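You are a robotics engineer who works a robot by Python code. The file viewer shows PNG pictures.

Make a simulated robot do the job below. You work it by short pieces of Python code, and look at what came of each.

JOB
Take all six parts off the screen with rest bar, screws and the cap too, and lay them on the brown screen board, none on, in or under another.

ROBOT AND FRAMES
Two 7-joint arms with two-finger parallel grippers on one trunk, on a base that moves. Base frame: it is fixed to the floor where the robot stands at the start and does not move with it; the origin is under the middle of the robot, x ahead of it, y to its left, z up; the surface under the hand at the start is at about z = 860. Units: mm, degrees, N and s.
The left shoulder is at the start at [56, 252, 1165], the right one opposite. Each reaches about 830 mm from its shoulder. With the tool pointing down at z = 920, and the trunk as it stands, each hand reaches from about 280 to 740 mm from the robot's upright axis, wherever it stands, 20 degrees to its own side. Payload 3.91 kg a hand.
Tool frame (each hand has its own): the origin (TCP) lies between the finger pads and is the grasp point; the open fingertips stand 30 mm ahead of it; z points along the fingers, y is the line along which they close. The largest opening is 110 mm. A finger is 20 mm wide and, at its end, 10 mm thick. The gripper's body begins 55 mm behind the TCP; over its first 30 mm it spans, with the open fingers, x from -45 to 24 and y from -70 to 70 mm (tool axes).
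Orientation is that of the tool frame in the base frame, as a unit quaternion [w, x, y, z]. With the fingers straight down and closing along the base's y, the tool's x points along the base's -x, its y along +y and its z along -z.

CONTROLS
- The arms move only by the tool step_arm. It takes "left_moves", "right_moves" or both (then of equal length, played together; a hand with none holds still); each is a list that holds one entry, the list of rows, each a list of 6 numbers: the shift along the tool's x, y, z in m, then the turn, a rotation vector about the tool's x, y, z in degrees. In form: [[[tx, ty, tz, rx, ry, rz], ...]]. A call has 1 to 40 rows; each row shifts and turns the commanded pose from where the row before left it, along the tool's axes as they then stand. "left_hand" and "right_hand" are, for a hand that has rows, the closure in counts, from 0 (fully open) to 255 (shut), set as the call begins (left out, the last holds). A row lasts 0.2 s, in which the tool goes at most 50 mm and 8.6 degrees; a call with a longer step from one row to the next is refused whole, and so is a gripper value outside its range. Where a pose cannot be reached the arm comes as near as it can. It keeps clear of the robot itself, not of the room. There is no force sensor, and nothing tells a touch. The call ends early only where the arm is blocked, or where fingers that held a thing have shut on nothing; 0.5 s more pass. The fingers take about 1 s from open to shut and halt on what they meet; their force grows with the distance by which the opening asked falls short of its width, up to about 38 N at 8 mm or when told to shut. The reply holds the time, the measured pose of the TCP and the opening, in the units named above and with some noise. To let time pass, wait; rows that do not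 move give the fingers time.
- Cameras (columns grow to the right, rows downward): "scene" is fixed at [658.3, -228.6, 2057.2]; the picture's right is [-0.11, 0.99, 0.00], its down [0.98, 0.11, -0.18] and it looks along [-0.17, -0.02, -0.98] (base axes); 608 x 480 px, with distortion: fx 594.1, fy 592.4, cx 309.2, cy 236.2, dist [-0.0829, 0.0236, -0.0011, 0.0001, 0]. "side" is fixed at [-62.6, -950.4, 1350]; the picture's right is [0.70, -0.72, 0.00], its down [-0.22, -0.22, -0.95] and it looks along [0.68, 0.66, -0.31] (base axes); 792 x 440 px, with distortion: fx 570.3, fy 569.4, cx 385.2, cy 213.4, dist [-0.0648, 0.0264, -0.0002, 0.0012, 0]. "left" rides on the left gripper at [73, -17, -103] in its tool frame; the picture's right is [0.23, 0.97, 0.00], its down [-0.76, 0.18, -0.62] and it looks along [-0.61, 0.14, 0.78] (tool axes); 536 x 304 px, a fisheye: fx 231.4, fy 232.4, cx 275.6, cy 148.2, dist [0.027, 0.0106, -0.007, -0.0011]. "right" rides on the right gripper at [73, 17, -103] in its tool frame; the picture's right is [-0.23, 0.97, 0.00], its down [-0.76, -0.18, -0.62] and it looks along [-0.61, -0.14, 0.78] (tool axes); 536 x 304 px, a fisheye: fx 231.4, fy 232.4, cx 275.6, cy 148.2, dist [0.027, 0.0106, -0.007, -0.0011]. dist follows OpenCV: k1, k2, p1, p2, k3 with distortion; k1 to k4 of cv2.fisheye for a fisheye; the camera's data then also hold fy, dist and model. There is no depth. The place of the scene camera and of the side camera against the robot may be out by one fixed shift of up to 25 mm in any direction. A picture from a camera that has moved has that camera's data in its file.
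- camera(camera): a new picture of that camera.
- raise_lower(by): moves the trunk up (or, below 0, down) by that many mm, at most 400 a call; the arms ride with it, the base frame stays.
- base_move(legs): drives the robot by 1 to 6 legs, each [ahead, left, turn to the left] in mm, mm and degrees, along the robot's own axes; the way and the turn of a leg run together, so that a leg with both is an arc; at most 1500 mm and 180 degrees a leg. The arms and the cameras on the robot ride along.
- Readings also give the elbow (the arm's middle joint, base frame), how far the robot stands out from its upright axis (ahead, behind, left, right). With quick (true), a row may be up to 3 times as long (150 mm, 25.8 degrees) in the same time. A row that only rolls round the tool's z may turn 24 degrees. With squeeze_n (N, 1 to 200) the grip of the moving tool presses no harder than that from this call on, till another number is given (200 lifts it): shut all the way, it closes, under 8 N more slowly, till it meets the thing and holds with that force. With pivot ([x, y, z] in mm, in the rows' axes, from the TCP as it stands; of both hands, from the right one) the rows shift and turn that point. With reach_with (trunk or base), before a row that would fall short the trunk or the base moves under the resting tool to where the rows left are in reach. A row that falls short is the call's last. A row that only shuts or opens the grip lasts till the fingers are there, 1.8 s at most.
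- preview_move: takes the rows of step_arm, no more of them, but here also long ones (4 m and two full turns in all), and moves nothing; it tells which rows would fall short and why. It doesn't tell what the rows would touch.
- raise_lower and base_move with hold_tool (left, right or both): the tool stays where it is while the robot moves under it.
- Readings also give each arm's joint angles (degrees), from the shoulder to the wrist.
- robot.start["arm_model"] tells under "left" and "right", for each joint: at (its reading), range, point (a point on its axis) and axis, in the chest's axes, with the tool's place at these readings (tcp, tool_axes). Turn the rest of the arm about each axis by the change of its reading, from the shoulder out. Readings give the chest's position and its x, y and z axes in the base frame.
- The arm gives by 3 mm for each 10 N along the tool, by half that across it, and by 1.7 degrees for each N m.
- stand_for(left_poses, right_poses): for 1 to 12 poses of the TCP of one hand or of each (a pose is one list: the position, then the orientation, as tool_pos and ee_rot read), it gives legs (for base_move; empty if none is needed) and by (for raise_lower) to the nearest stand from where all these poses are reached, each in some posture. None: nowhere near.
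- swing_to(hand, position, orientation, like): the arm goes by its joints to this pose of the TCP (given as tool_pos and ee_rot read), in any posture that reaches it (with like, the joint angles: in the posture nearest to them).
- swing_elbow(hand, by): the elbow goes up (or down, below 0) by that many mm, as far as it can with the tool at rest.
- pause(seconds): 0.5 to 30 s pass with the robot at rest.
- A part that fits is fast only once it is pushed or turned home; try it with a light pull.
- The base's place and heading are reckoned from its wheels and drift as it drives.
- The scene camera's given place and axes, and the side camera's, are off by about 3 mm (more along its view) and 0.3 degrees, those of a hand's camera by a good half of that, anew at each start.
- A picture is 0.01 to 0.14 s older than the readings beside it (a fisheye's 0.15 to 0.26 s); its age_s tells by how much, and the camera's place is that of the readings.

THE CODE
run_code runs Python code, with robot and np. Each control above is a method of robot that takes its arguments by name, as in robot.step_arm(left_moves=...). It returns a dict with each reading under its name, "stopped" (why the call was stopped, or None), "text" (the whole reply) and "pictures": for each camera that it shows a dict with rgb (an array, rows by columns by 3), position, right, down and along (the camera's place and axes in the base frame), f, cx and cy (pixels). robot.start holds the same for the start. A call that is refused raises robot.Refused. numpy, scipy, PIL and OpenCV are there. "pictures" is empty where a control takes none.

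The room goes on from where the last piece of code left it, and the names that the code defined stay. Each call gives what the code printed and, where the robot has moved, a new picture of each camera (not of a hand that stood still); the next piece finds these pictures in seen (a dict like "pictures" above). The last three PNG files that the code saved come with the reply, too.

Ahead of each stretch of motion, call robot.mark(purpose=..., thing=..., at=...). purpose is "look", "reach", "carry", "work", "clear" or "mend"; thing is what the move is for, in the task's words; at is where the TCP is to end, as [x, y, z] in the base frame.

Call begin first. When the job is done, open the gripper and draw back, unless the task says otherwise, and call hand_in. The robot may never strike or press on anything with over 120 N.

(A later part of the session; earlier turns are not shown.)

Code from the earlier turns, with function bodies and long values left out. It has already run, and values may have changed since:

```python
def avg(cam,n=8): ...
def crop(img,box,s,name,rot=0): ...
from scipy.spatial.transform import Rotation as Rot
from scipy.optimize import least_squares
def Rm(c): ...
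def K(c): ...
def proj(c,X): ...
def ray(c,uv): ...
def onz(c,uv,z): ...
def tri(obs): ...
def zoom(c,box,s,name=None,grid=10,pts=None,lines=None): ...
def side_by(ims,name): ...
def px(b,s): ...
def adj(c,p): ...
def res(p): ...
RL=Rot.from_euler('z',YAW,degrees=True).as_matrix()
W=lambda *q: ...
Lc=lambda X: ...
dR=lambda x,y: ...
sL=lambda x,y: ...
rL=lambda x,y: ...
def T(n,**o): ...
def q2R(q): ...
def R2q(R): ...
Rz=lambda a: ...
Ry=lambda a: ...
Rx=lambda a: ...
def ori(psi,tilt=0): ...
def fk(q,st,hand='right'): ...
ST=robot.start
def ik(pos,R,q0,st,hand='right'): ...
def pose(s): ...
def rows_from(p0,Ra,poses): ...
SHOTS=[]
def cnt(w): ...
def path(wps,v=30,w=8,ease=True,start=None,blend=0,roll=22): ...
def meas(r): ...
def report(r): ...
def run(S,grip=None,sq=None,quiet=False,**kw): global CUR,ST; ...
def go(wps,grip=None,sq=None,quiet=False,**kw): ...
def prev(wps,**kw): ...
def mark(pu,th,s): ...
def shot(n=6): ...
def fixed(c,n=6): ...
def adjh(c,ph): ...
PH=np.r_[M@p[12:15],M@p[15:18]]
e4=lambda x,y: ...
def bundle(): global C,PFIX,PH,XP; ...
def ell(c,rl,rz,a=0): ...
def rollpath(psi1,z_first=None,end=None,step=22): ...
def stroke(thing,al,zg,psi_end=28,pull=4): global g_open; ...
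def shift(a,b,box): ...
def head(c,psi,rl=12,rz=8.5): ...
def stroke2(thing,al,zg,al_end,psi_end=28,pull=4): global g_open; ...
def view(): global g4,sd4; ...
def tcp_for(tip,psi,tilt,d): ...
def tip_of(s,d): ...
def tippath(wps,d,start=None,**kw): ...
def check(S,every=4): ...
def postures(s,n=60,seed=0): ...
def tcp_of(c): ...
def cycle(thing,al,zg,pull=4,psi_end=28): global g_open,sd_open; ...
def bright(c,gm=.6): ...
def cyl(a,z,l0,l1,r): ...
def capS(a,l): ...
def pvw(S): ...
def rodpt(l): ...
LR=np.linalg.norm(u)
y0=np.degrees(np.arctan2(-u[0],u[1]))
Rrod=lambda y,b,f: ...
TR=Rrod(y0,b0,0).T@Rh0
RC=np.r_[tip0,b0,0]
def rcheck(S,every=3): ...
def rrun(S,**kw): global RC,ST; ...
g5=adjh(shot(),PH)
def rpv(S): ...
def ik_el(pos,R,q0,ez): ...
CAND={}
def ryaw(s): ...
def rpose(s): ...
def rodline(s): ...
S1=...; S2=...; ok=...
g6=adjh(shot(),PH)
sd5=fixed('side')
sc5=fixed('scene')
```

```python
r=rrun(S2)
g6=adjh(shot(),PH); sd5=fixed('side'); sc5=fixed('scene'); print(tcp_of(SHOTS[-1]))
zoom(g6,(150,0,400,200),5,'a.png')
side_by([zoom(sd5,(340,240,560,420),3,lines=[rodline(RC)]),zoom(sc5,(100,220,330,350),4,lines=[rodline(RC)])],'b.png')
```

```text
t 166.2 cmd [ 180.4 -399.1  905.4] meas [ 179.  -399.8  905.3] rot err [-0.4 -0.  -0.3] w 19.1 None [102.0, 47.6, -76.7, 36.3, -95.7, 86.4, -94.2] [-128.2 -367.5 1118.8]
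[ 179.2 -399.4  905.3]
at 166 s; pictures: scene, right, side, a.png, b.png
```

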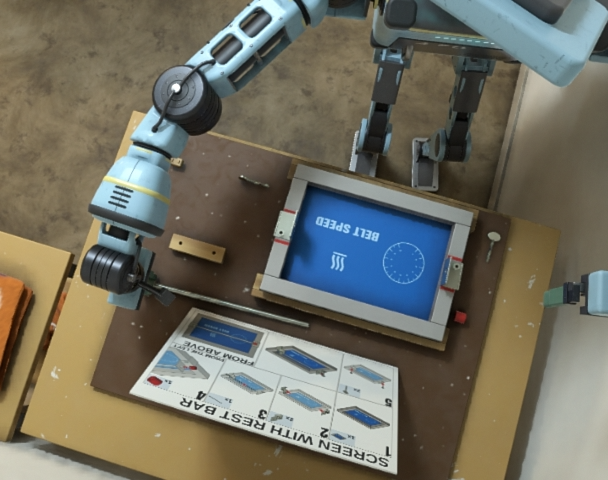

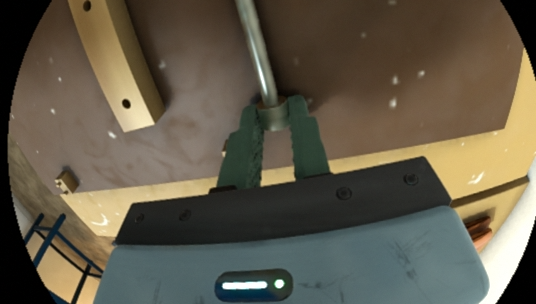

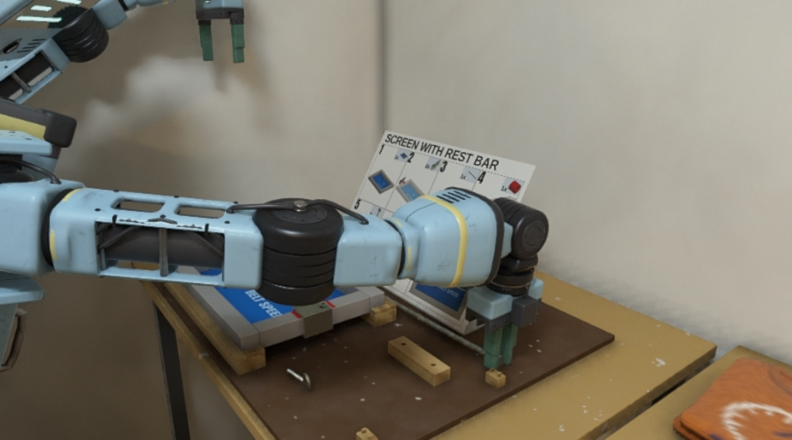

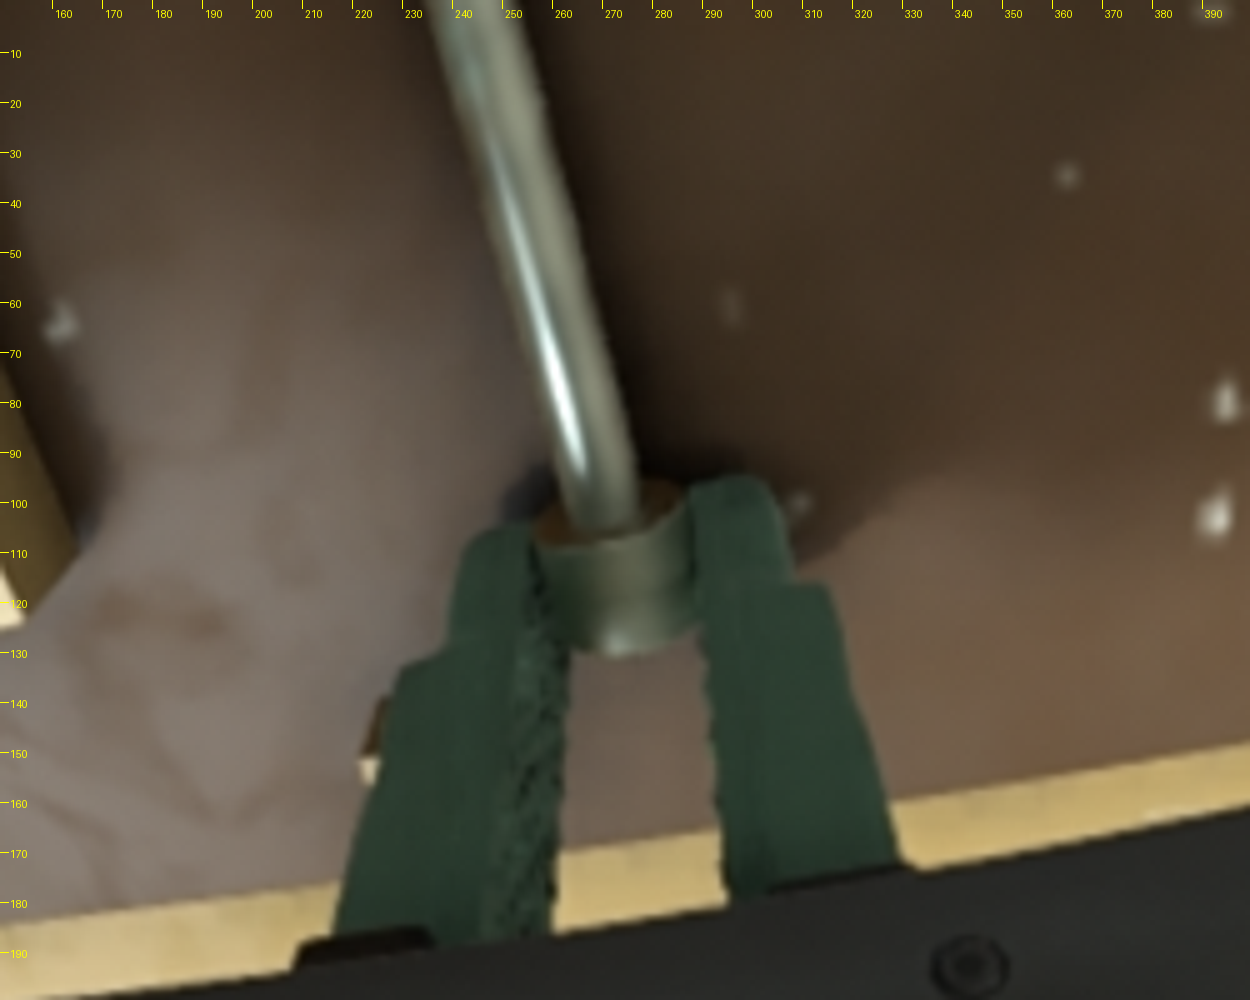

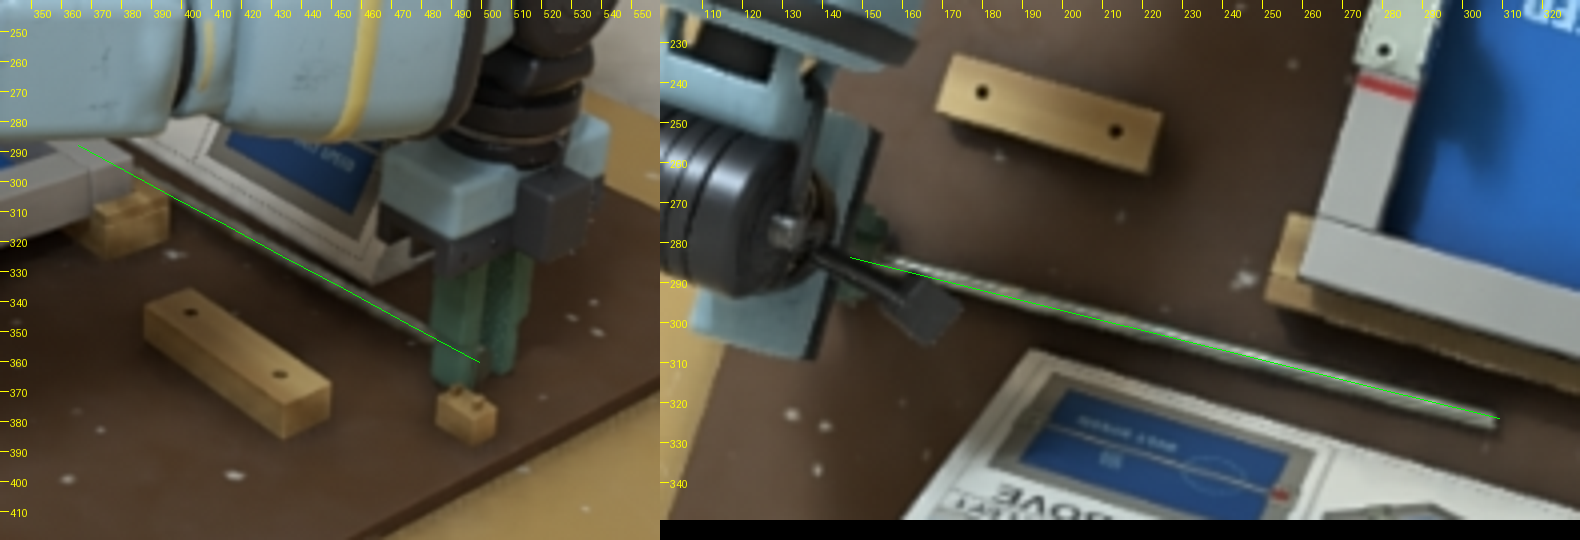

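```python
P_,R_=rpose(RC); pl=Lc(P_)
robot.mark(purpose='clear',thing='rest bar',at=P_.tolist())
r=rrun([RC.copy(),RC.copy()],right_hand=cnt(26))
CUR=np.r_[pl,-87.8,3]; print(np.degrees(Rot.from_matrix(pose(CUR)[1].T@R_).as_rotvec()))
S=path([[pl[0],pl[1],945,-87.8,3],[150,-360,1005,-75,2],[20,-175,1035,-10,0],[-2,-149,1022,0,0]],v=32,blend=1)
rows=rows_from(P_,R_,[pose(s) for s in S]); pv=robot.preview_move(right_moves=[rows])['text']; print(pv); assert 'every row' in pv
mark('reach','right clamp',[-2,-149,977])
r=robot.step_arm(right_moves=[rows]); CUR=S[-1].copy(); ST=r; report(r)
g=adjh(shot(),PH); print(tcp_of(SHOTS[-1])); sd=fixed('side'); sc=fixed('scene')
def clamp(a,l,sg,z0=891.8):
    pr=[(l,z0+79.2),(l,z0+35.5),(l+sg*33.5,z0+35.5),(l+sg*33.5,z0)]
    return [[W(a+d,y,z) for y,z in pr] for d in(-25.5,25.5)]+[[W(a-25.5,y,z),W(a+25.5,y,z)] for y,z in pr]
Ls=clamp(-2,-149,-1)
side_by([zoom(g,(215,25,335,135),7,lines=Ls),zoom(sd,(275,250,350,350),8,lines=Ls)],'a.png')
zoom(sc,(100,220,330,350),5,'b.png',lines=[rodline(RC)])
```

```text
t 167.0 cmd [ 180.4 -399.1  905.4] meas [ 179.1 -400.   905.4] rot err [ 0.1  0.2 -0.3] w 26.1 None [102.1, 47.2, -76.6, 35.3, -95.3, 86.6, -94.9] [-124.5 -364.4 1119.1]
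[ 0. -0.  0.]
every row is in reach
t 170.4 cmd [  -2. -149. 1022.    0.    0.] meas [  -3.  -148.  1022.5] rot err [-0.3 -0.3 -0.1] w 26.1 stop None
   q [109.9, 57.4, -76.4, 113.3, -88.4, 100.3, -114.4] elbow [263.3, -515.6, 1154.8]
[  -1.3 -147.8 1020.9]
at 170 s; pictures: scene, right, side, a.png, b.png
```

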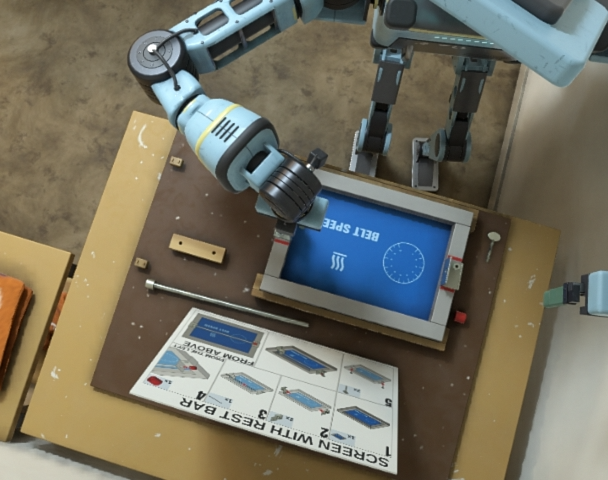

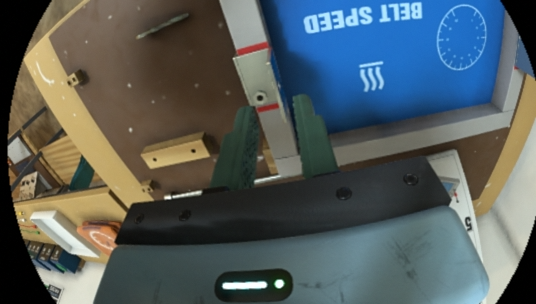

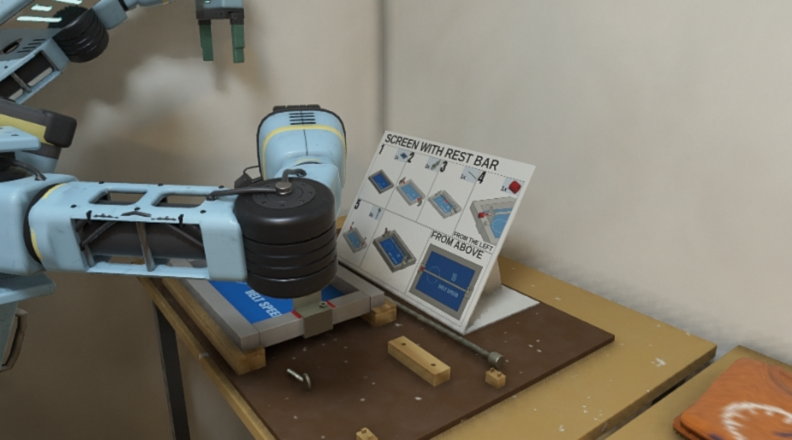

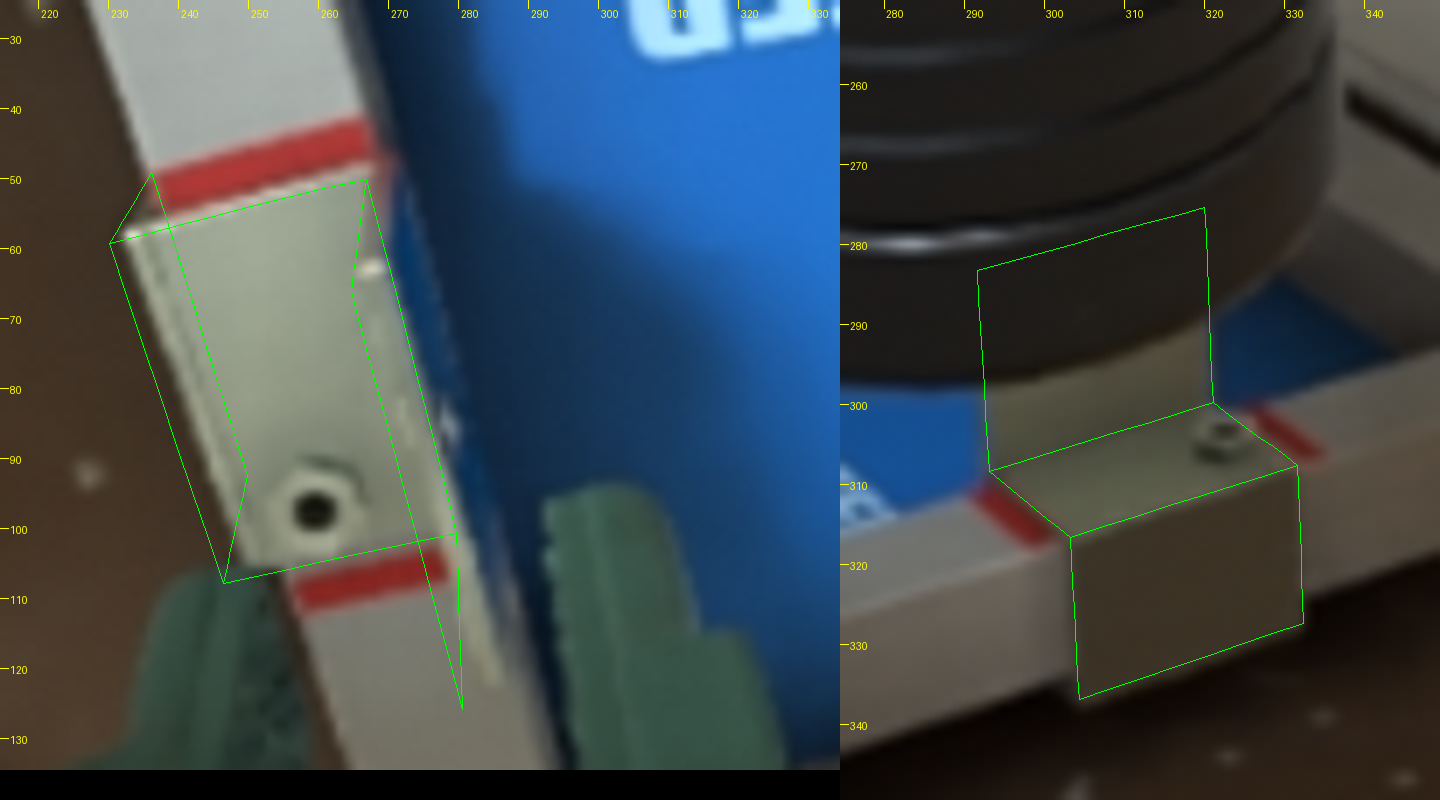

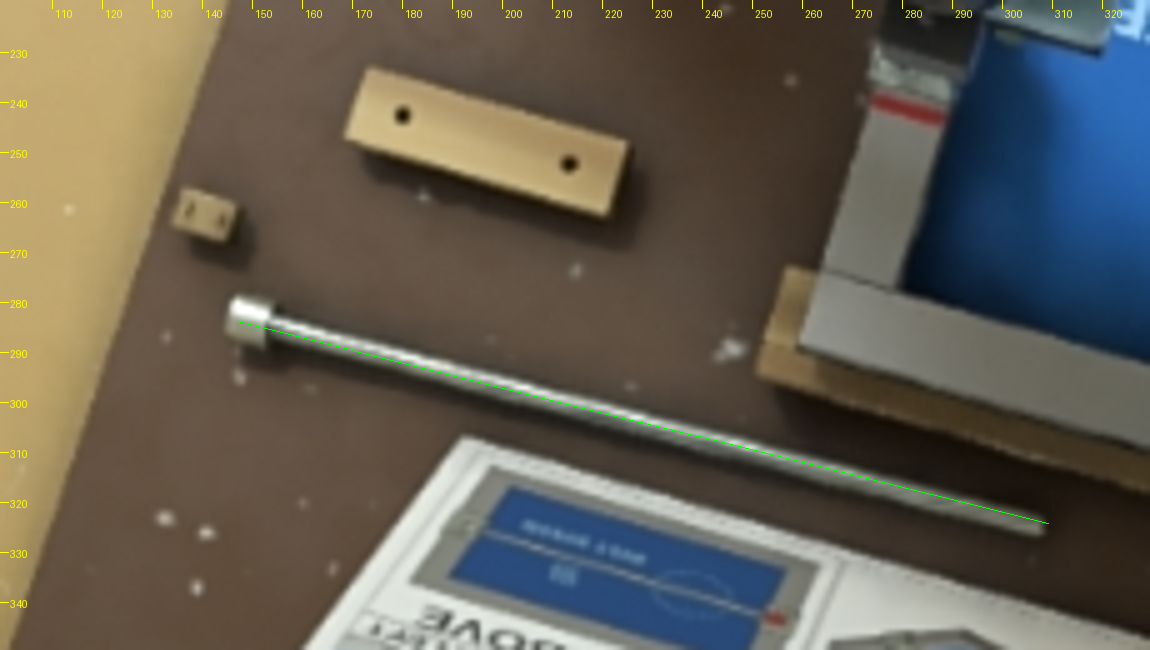

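```python
r=go([[-2,-148.2,1005,0,0],[-2,-148.2,977,0,0]],v=15)
r=run([CUR.copy()],grip=255); assert 1<r['right_gripper_width']<5
g1=adjh(shot(3),PH)
S=[np.array([-2,l,977.6,0,0]) for l in (-151,-157,-165,-175,-185,-194,-200)]
mark('work','right clamp',S[-1])
r=run(S)
g2=adjh(shot(),PH); sd=fixed('side'); sc=fixed('scene')
side_by([zoom(s,(215,25,335,165),5) for s in (g1,g2)],'a.png')
zoom(sd,(230,270,400,390),6,'b.png',lines=clamp(-2,-200.5,-1))
```

```text
t 171.9 cmd [  -2.  -148.2  977.     0.     0. ] meas [  -3.  -149.   977.5] rot err [-0.2 -0.2 -0.1] w 26.1 stop None
   q [105.0, 57.8, -78.3, 113.8, -93.1, 95.7, -114.6] elbow [257.8, -519.3, 1139.1]
t 172.4 cmd [  -2.  -148.2  977.     0.     0. ] meas [  -3.1 -149.1  977.4] rot err [-0.2 -0.2 -0.1] w 2.6 stop None
   q [104.9, 57.8, -78.3, 113.8, -93.1, 95.7, -114.6] elbow [257.8, -519.3, 1139.1]
t 174.1 cmd [  -2.  -200.   977.6    0.     0. ] meas [  -2.9 -200.8  977. ] rot err [-0.1 -0.2 -0.2] w 2.5 stop None
   q [103.8, 65.4, -77.1, 114.2, -92.7, 95.0, -121.8] elbow [221.1, -541.5, 1143.5]
at 174 s; pictures: scene, right, side, a.png, b.png
```

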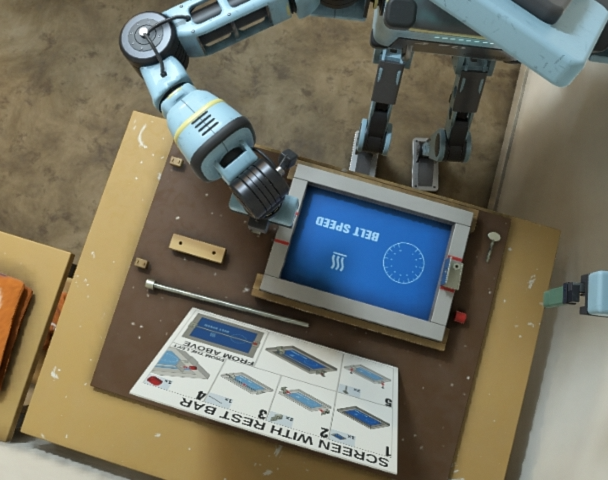

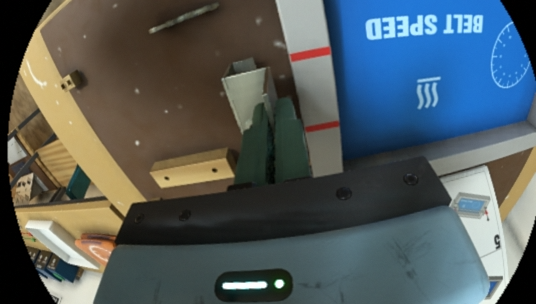

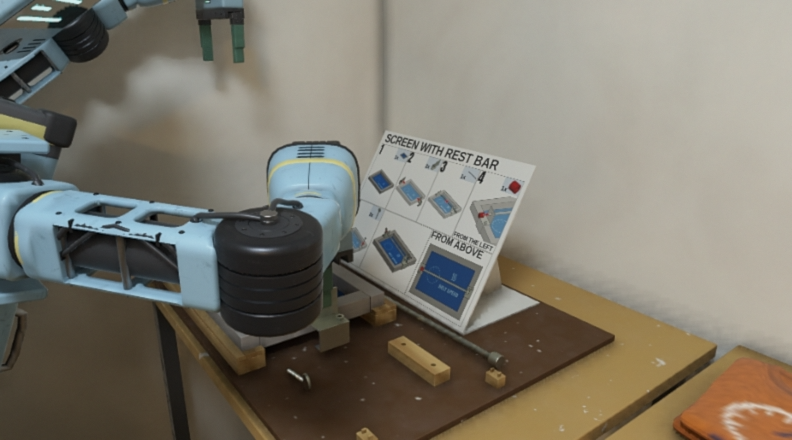

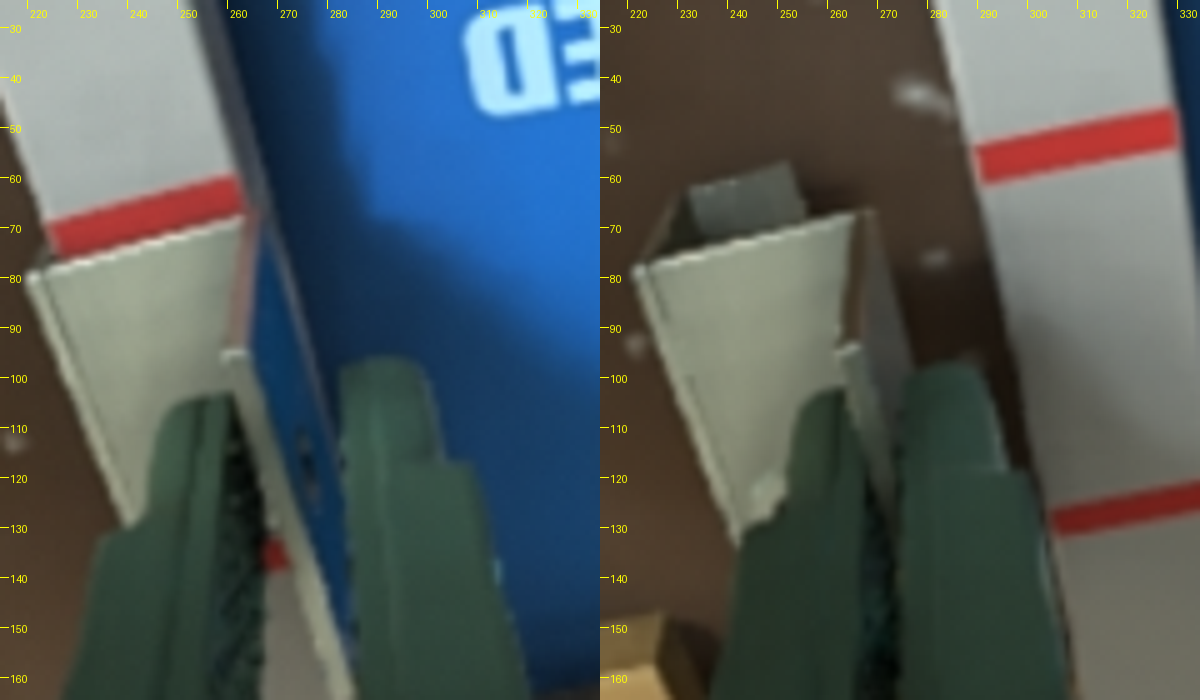

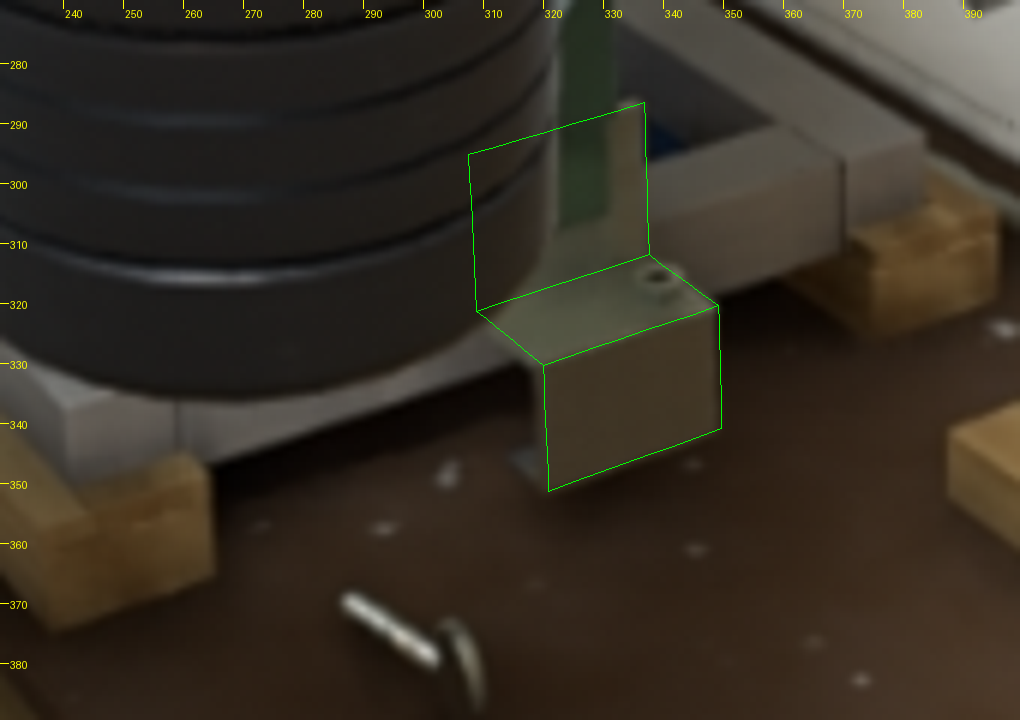

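```python
zoom(bright(g2,.7),(210,45,290,105),14,'a.png')
f_=lambda uv,z:Lc(onz(g2,uv,z))
print('bottom flange end',f_((252.3,56.6),894.5),'web foot',f_((229,62),892),'web top',f_((220.7,78),928),'plate foot inner',f_((269.3,66.3),925),'plate top',f_((261.5,93.8),971.5),f_((266.5,93),971.5))
```

```text
bottom flange end [ -29.3 -210.8  894.5] web foot [ -29.3 -231.7  892. ] web top [ -28.8 -231.5  928. ] plate foot inner [ -27.5 -196.2  925. ] plate top [ -28.7 -199.   971.5] [ -28.5 -196.3  971.5]
at 174 s; pictures: a.png
```

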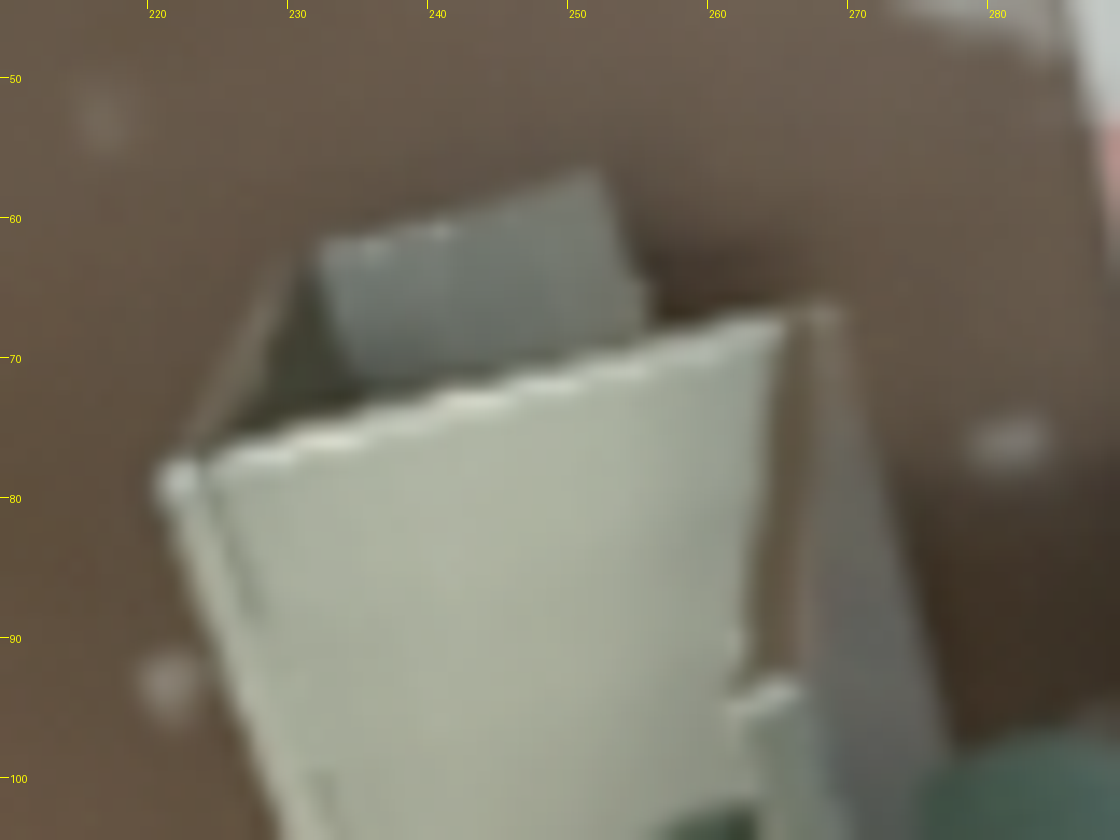

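```python
S=path([[0,-240,975,0,0],[2,-262,967,0,0],[2,-264,962,0,0]],v=13,blend=1)+[np.array([2,-264,z,0,0]) for z in (959.5,957.6)]
print(pvw(S))
mark('carry','right clamp',S[-1])
r=run(S)
g3=adjh(shot(),PH); sd=fixed('side'); print(tcp_of(SHOTS[-1]))
side_by([zoom(bright(s,.7),(210,45,290,105),9) for s in (g2,g3)],'a.png')
zoom(sd,(290,290,410,400),7,'b.png',lines=clamp(1,-264,-1,872.6))
```

```text
every row is in reach
t 176.1 cmd [   2.  -264.   957.6    0.     0. ] meas [   1.6 -264.9  959.1] rot err [-0.3 -0.3 -0.2] w 2.5 stop None
   q [100.5, 73.1, -76.8, 111.3, -93.9, 91.7, -132.3] elbow [181.8, -559.6, 1140.8]
[   1.5 -263.   959.5]
at 176 s; pictures: scene, right, side, a.png, b.png
```

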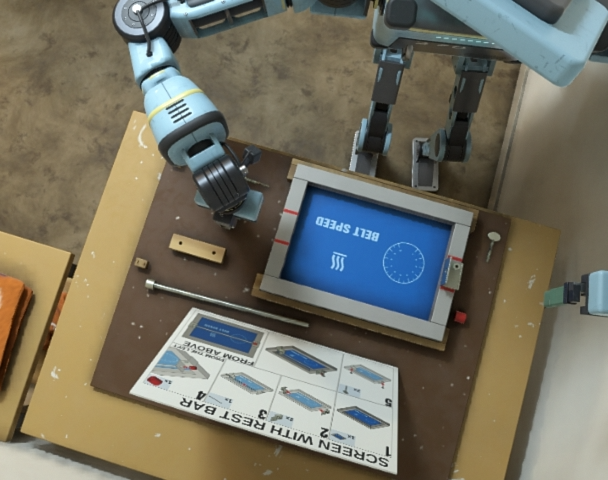

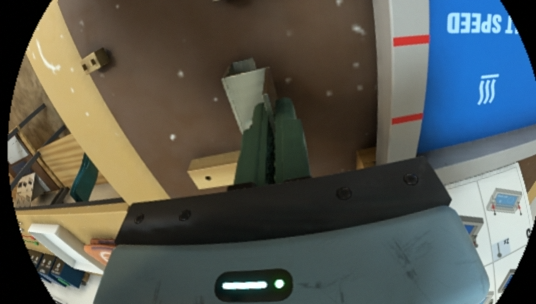

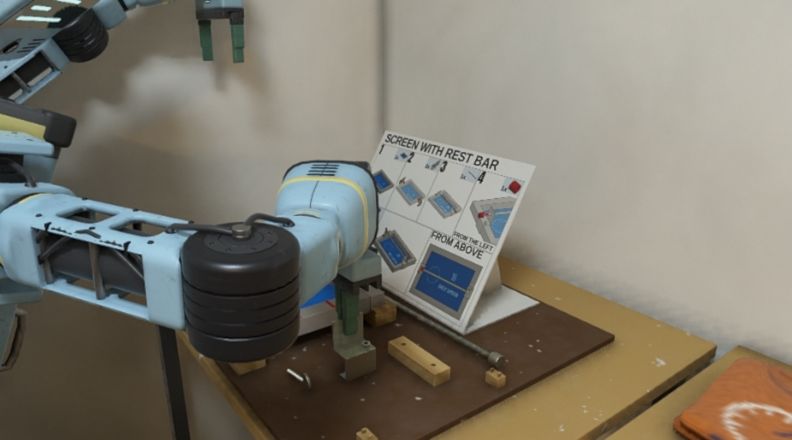

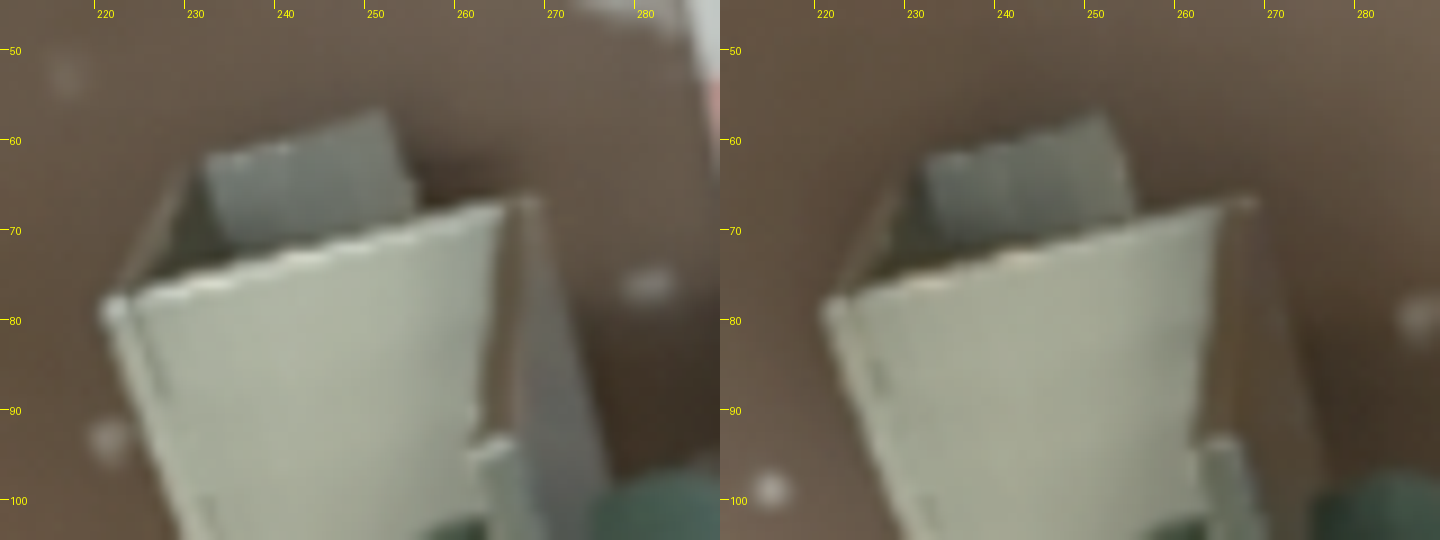

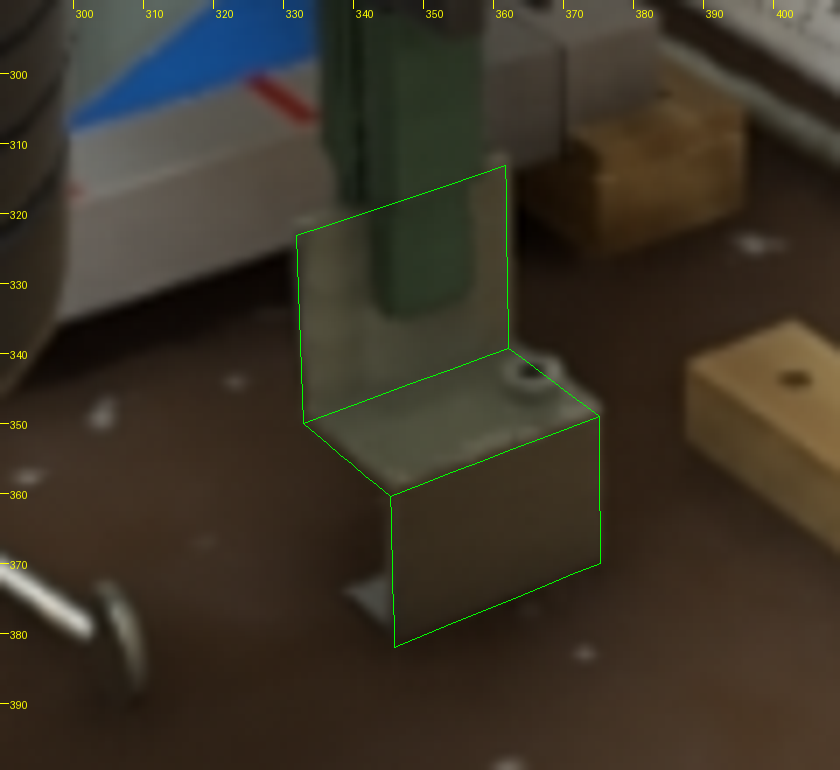

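```python
mark('clear','right clamp',CUR)
r=run([CUR.copy(),CUR.copy()],grip=cnt(16))
g4=adjh(shot(),PH); sd=fixed('side'); sc=fixed('scene',10)
side_by([zoom(bright(s,.7),(215,45,315,185),6) for s in (g3,g4)],'a.png')
side_by([zoom(sd,(310,290,400,400),7,lines=clamp(1,-264,-1,872.6)),zoom(bright(sc),(430,240,490,300),12,lines=clamp(1.5,149,1))],'b.png')
```

```text
t 176.9 cmd [   2.  -264.   957.6    0.     0. ] meas [   1.3 -264.5  957.6] rot err [ 0.1 -0.2 -0.2] w 15.8 stop None
   q [100.3, 73.3, -76.8, 111.2, -93.6, 91.3, -132.5] elbow [179.1, -559.7, 1142.9]
at 177 s; pictures: scene, right, side, a.png, b.png
```

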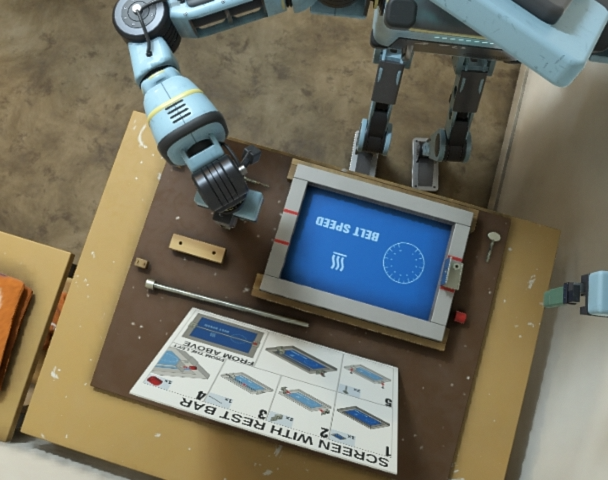

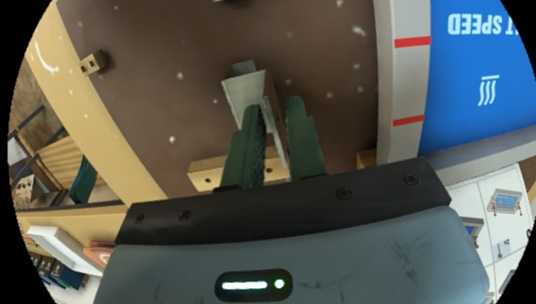

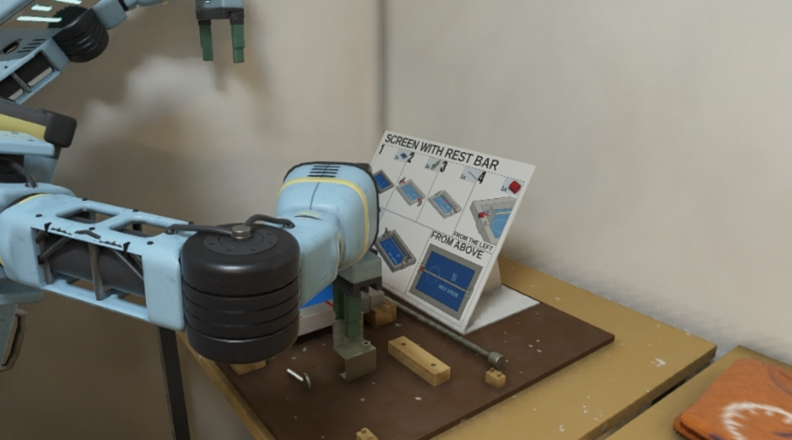

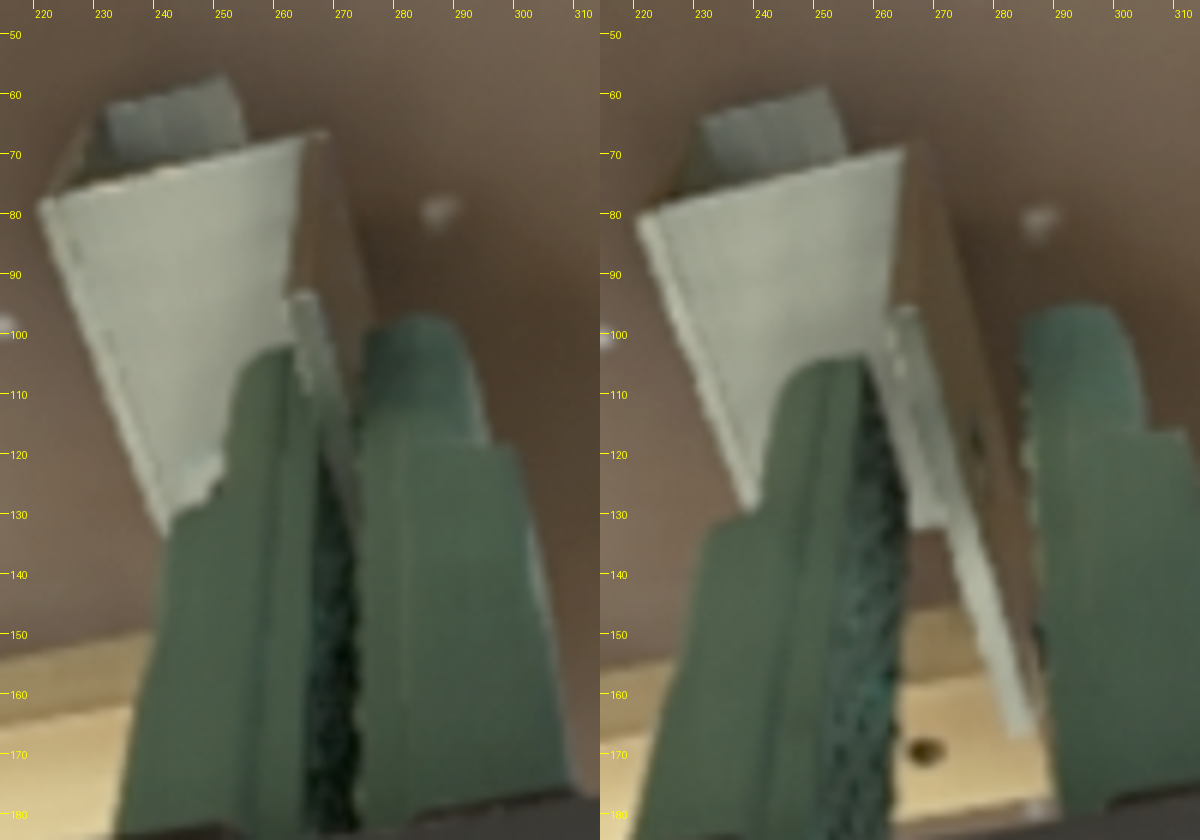

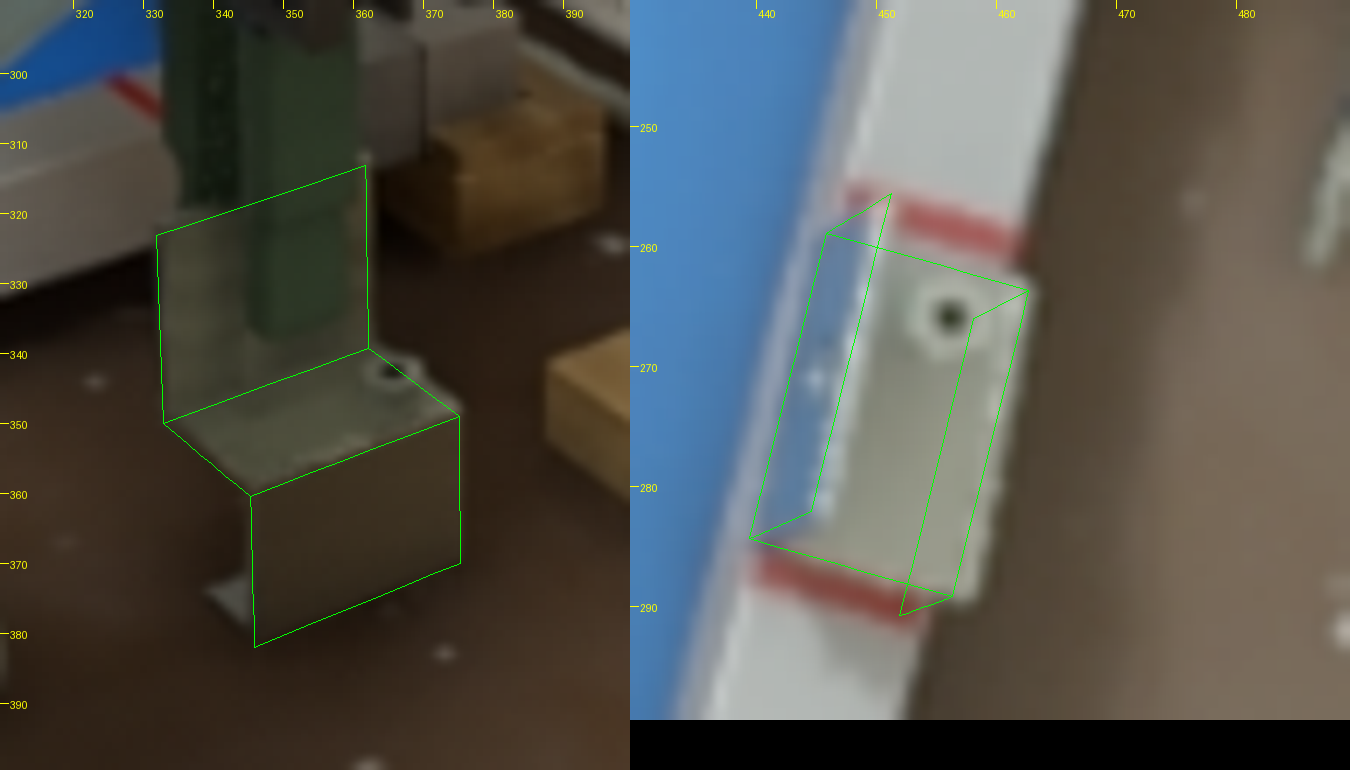

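```python
S=[np.array([2,-264,z,0,0]) for z in (964,977,994)]
S+=path([[2,-258,1018,0,0],[2,-190,1036,0,0],[1.5,125,1038,4,0],[1.5,149,1022,4,0]],start=S[-1],v=35,blend=.8,ease=False)
pv=pvw(S); print(pv); assert 'every row' in pv
mark('reach','left clamp',[1.5,149,977])
r=run(S,grip=cnt(26))
g=adjh(shot(),PH); tc=tcp_of(SHOTS[-1]); print(tc); sd=fixed('side'); sc=fixed('scene')
def clamp2(a,l,sg,yaw,z0=891.8): return [[W(np.array([a,l,0])+Rz(yaw)@Lc(p)) for p in L] for L in clamp(0,0,sg,z0)]
Ls=clamp2(1.5,149,1,4)
side_by([zoom(bright(g,.8),(225,25,345,135),7,lines=Ls),zoom(sd,(205,200,265,270),10,lines=Ls)],'a.png')
```

```text
every row is in reach
t 180.6 cmd [   1.5  149.  1022.     4.     0. ] meas [   0.5  150.  1021.1] rot err [-0.2 -0.1 -0.1] w 25.6 stop None
   q [113.2, 8.2, -80.7, 80.9, -92.5, 99.1, -101.8] elbow [390.5, -271.8, 1167.1]
[   1.4  150.4 1020.1]
at 181 s; pictures: scene, right, side, a.png
```

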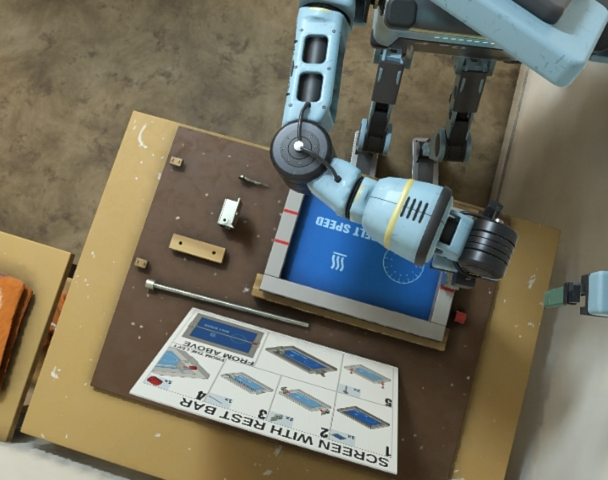

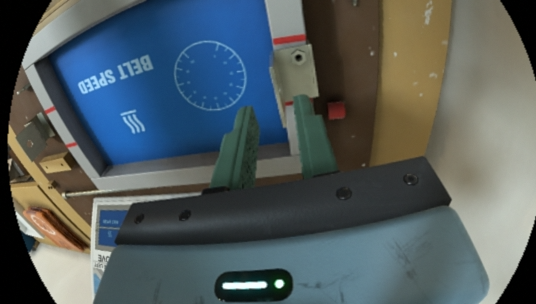

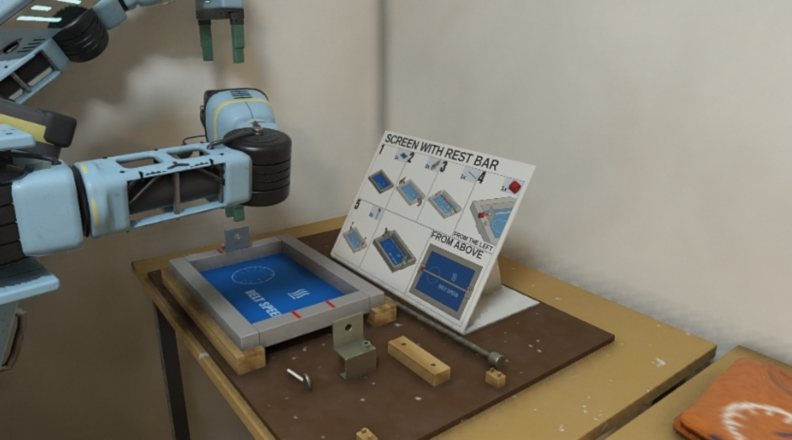

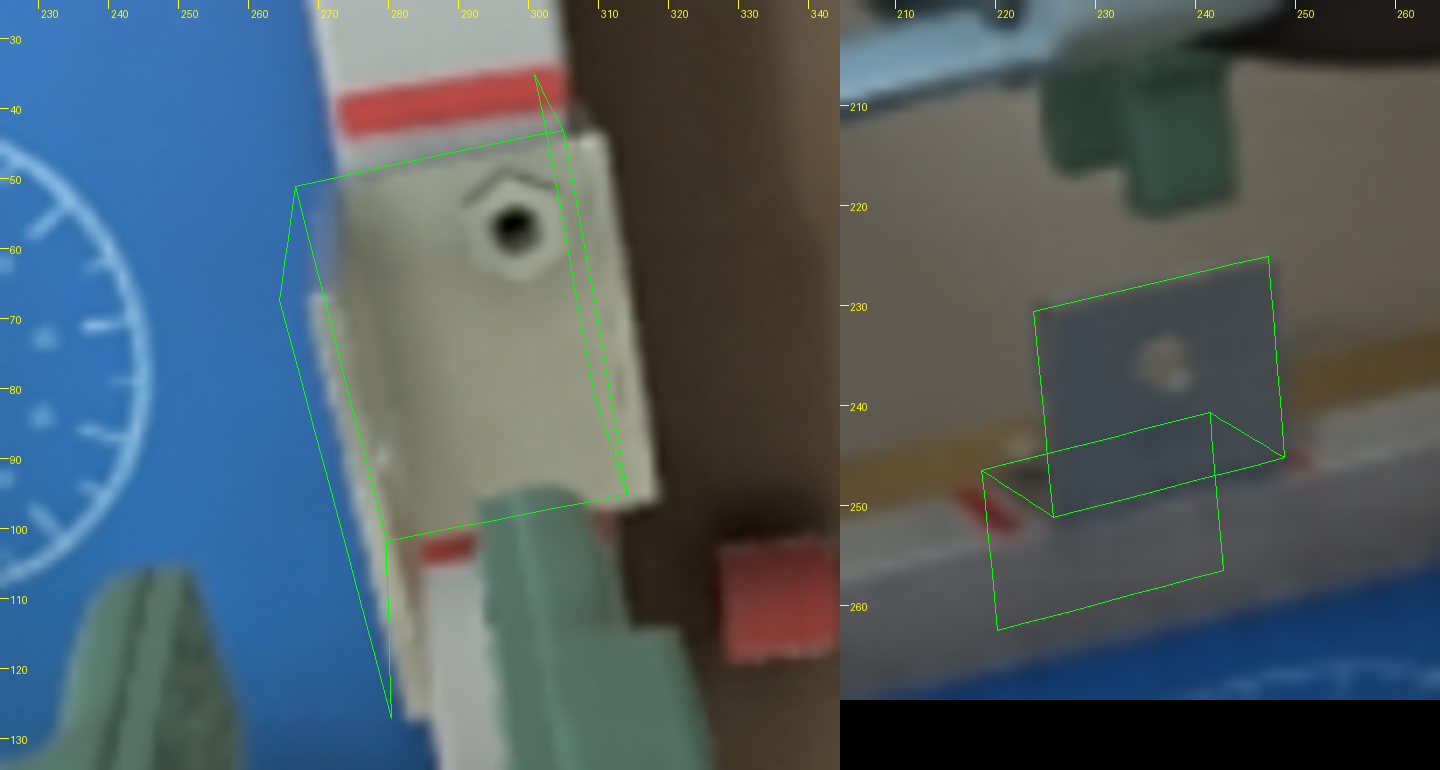

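```python
pn,pf=Lc(onz(g,(270.3,66.3),971.5)),Lc(onz(g,(284.5,127.3),971.5)); yw=np.degrees(np.arctan2(pf[1]-pn[1],pf[0]-pn[0])); print(pn,pf,yw)
assert 0<yw<6
r=go([[1.5,149.7,1005,yw,0],[1.5,149.7,977.5,yw,0]],v=15)
r=run([CUR.copy()],grip=255); assert 1<r['right_gripper_width']<5; zg=r['right_tool_pos'][2]
S=[np.array([1.5,l,978.1,yw,0]) for l in (152.5,158,166,176,187,197)]
S+=[np.array(x) for x in ([3,205,975.5,yw*.6,0],[4,209,970,yw*.3,0],[4,210,964,0,0],[4,210,960.5,0,0],[4,210,958.5,0,0])]
pv=pvw(S); print(pv); assert 'every row' in pv
mark('carry','left clamp',S[-1])
r=run(S)
g3=adjh(shot(),PH); sd=fixed('side'); print(tcp_of(SHOTS[-1]))
side_by([zoom(bright(g3,.7),(215,0,365,165),5),zoom(sd,(185,200,265,280),9,lines=clamp2(4,210,1,0,873.4))],'a.png')
```

```text
[-24.2 151.4 971.5] [ 27.3 154.  971.5] 2.8925804104563615
t 181.8 cmd [  1.5 149.7 977.5   2.9   0. ] meas [  2.8 149.8 977.8] rot err [-0.2 -0.3 -0.4] w 25.6 stop None
   q [109.4, 8.6, -83.2, 81.4, -95.6, 95.5, -100.6] elbow [388.6, -269.3, 1141.3]
t 182.3 cmd [  1.5 149.7 977.5   2.9   0. ] meas [  2.8 149.8 977.9] rot err [-0.1 -0.2 -0.4] w 2.7 stop None
   q [109.4, 8.6, -83.2, 81.4, -95.6, 95.5, -100.6] elbow [388.6, -269.3, 1141.3]
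every row is in reach
t 184.7 cmd [  4.  210.  958.5   0.    0. ] meas [  4.3 209.  959.9] rot err [-0.   0.1 -0.1] w 2.6 stop None
   q [108.7, -2.7, -84.6, 66.6, -97.1, 93.2, -101.3] elbow [386.9, -207.5, 1136.4]
[  6.2 211.3 959.9]
at 185 s; pictures: scene, right, side, a.png
```

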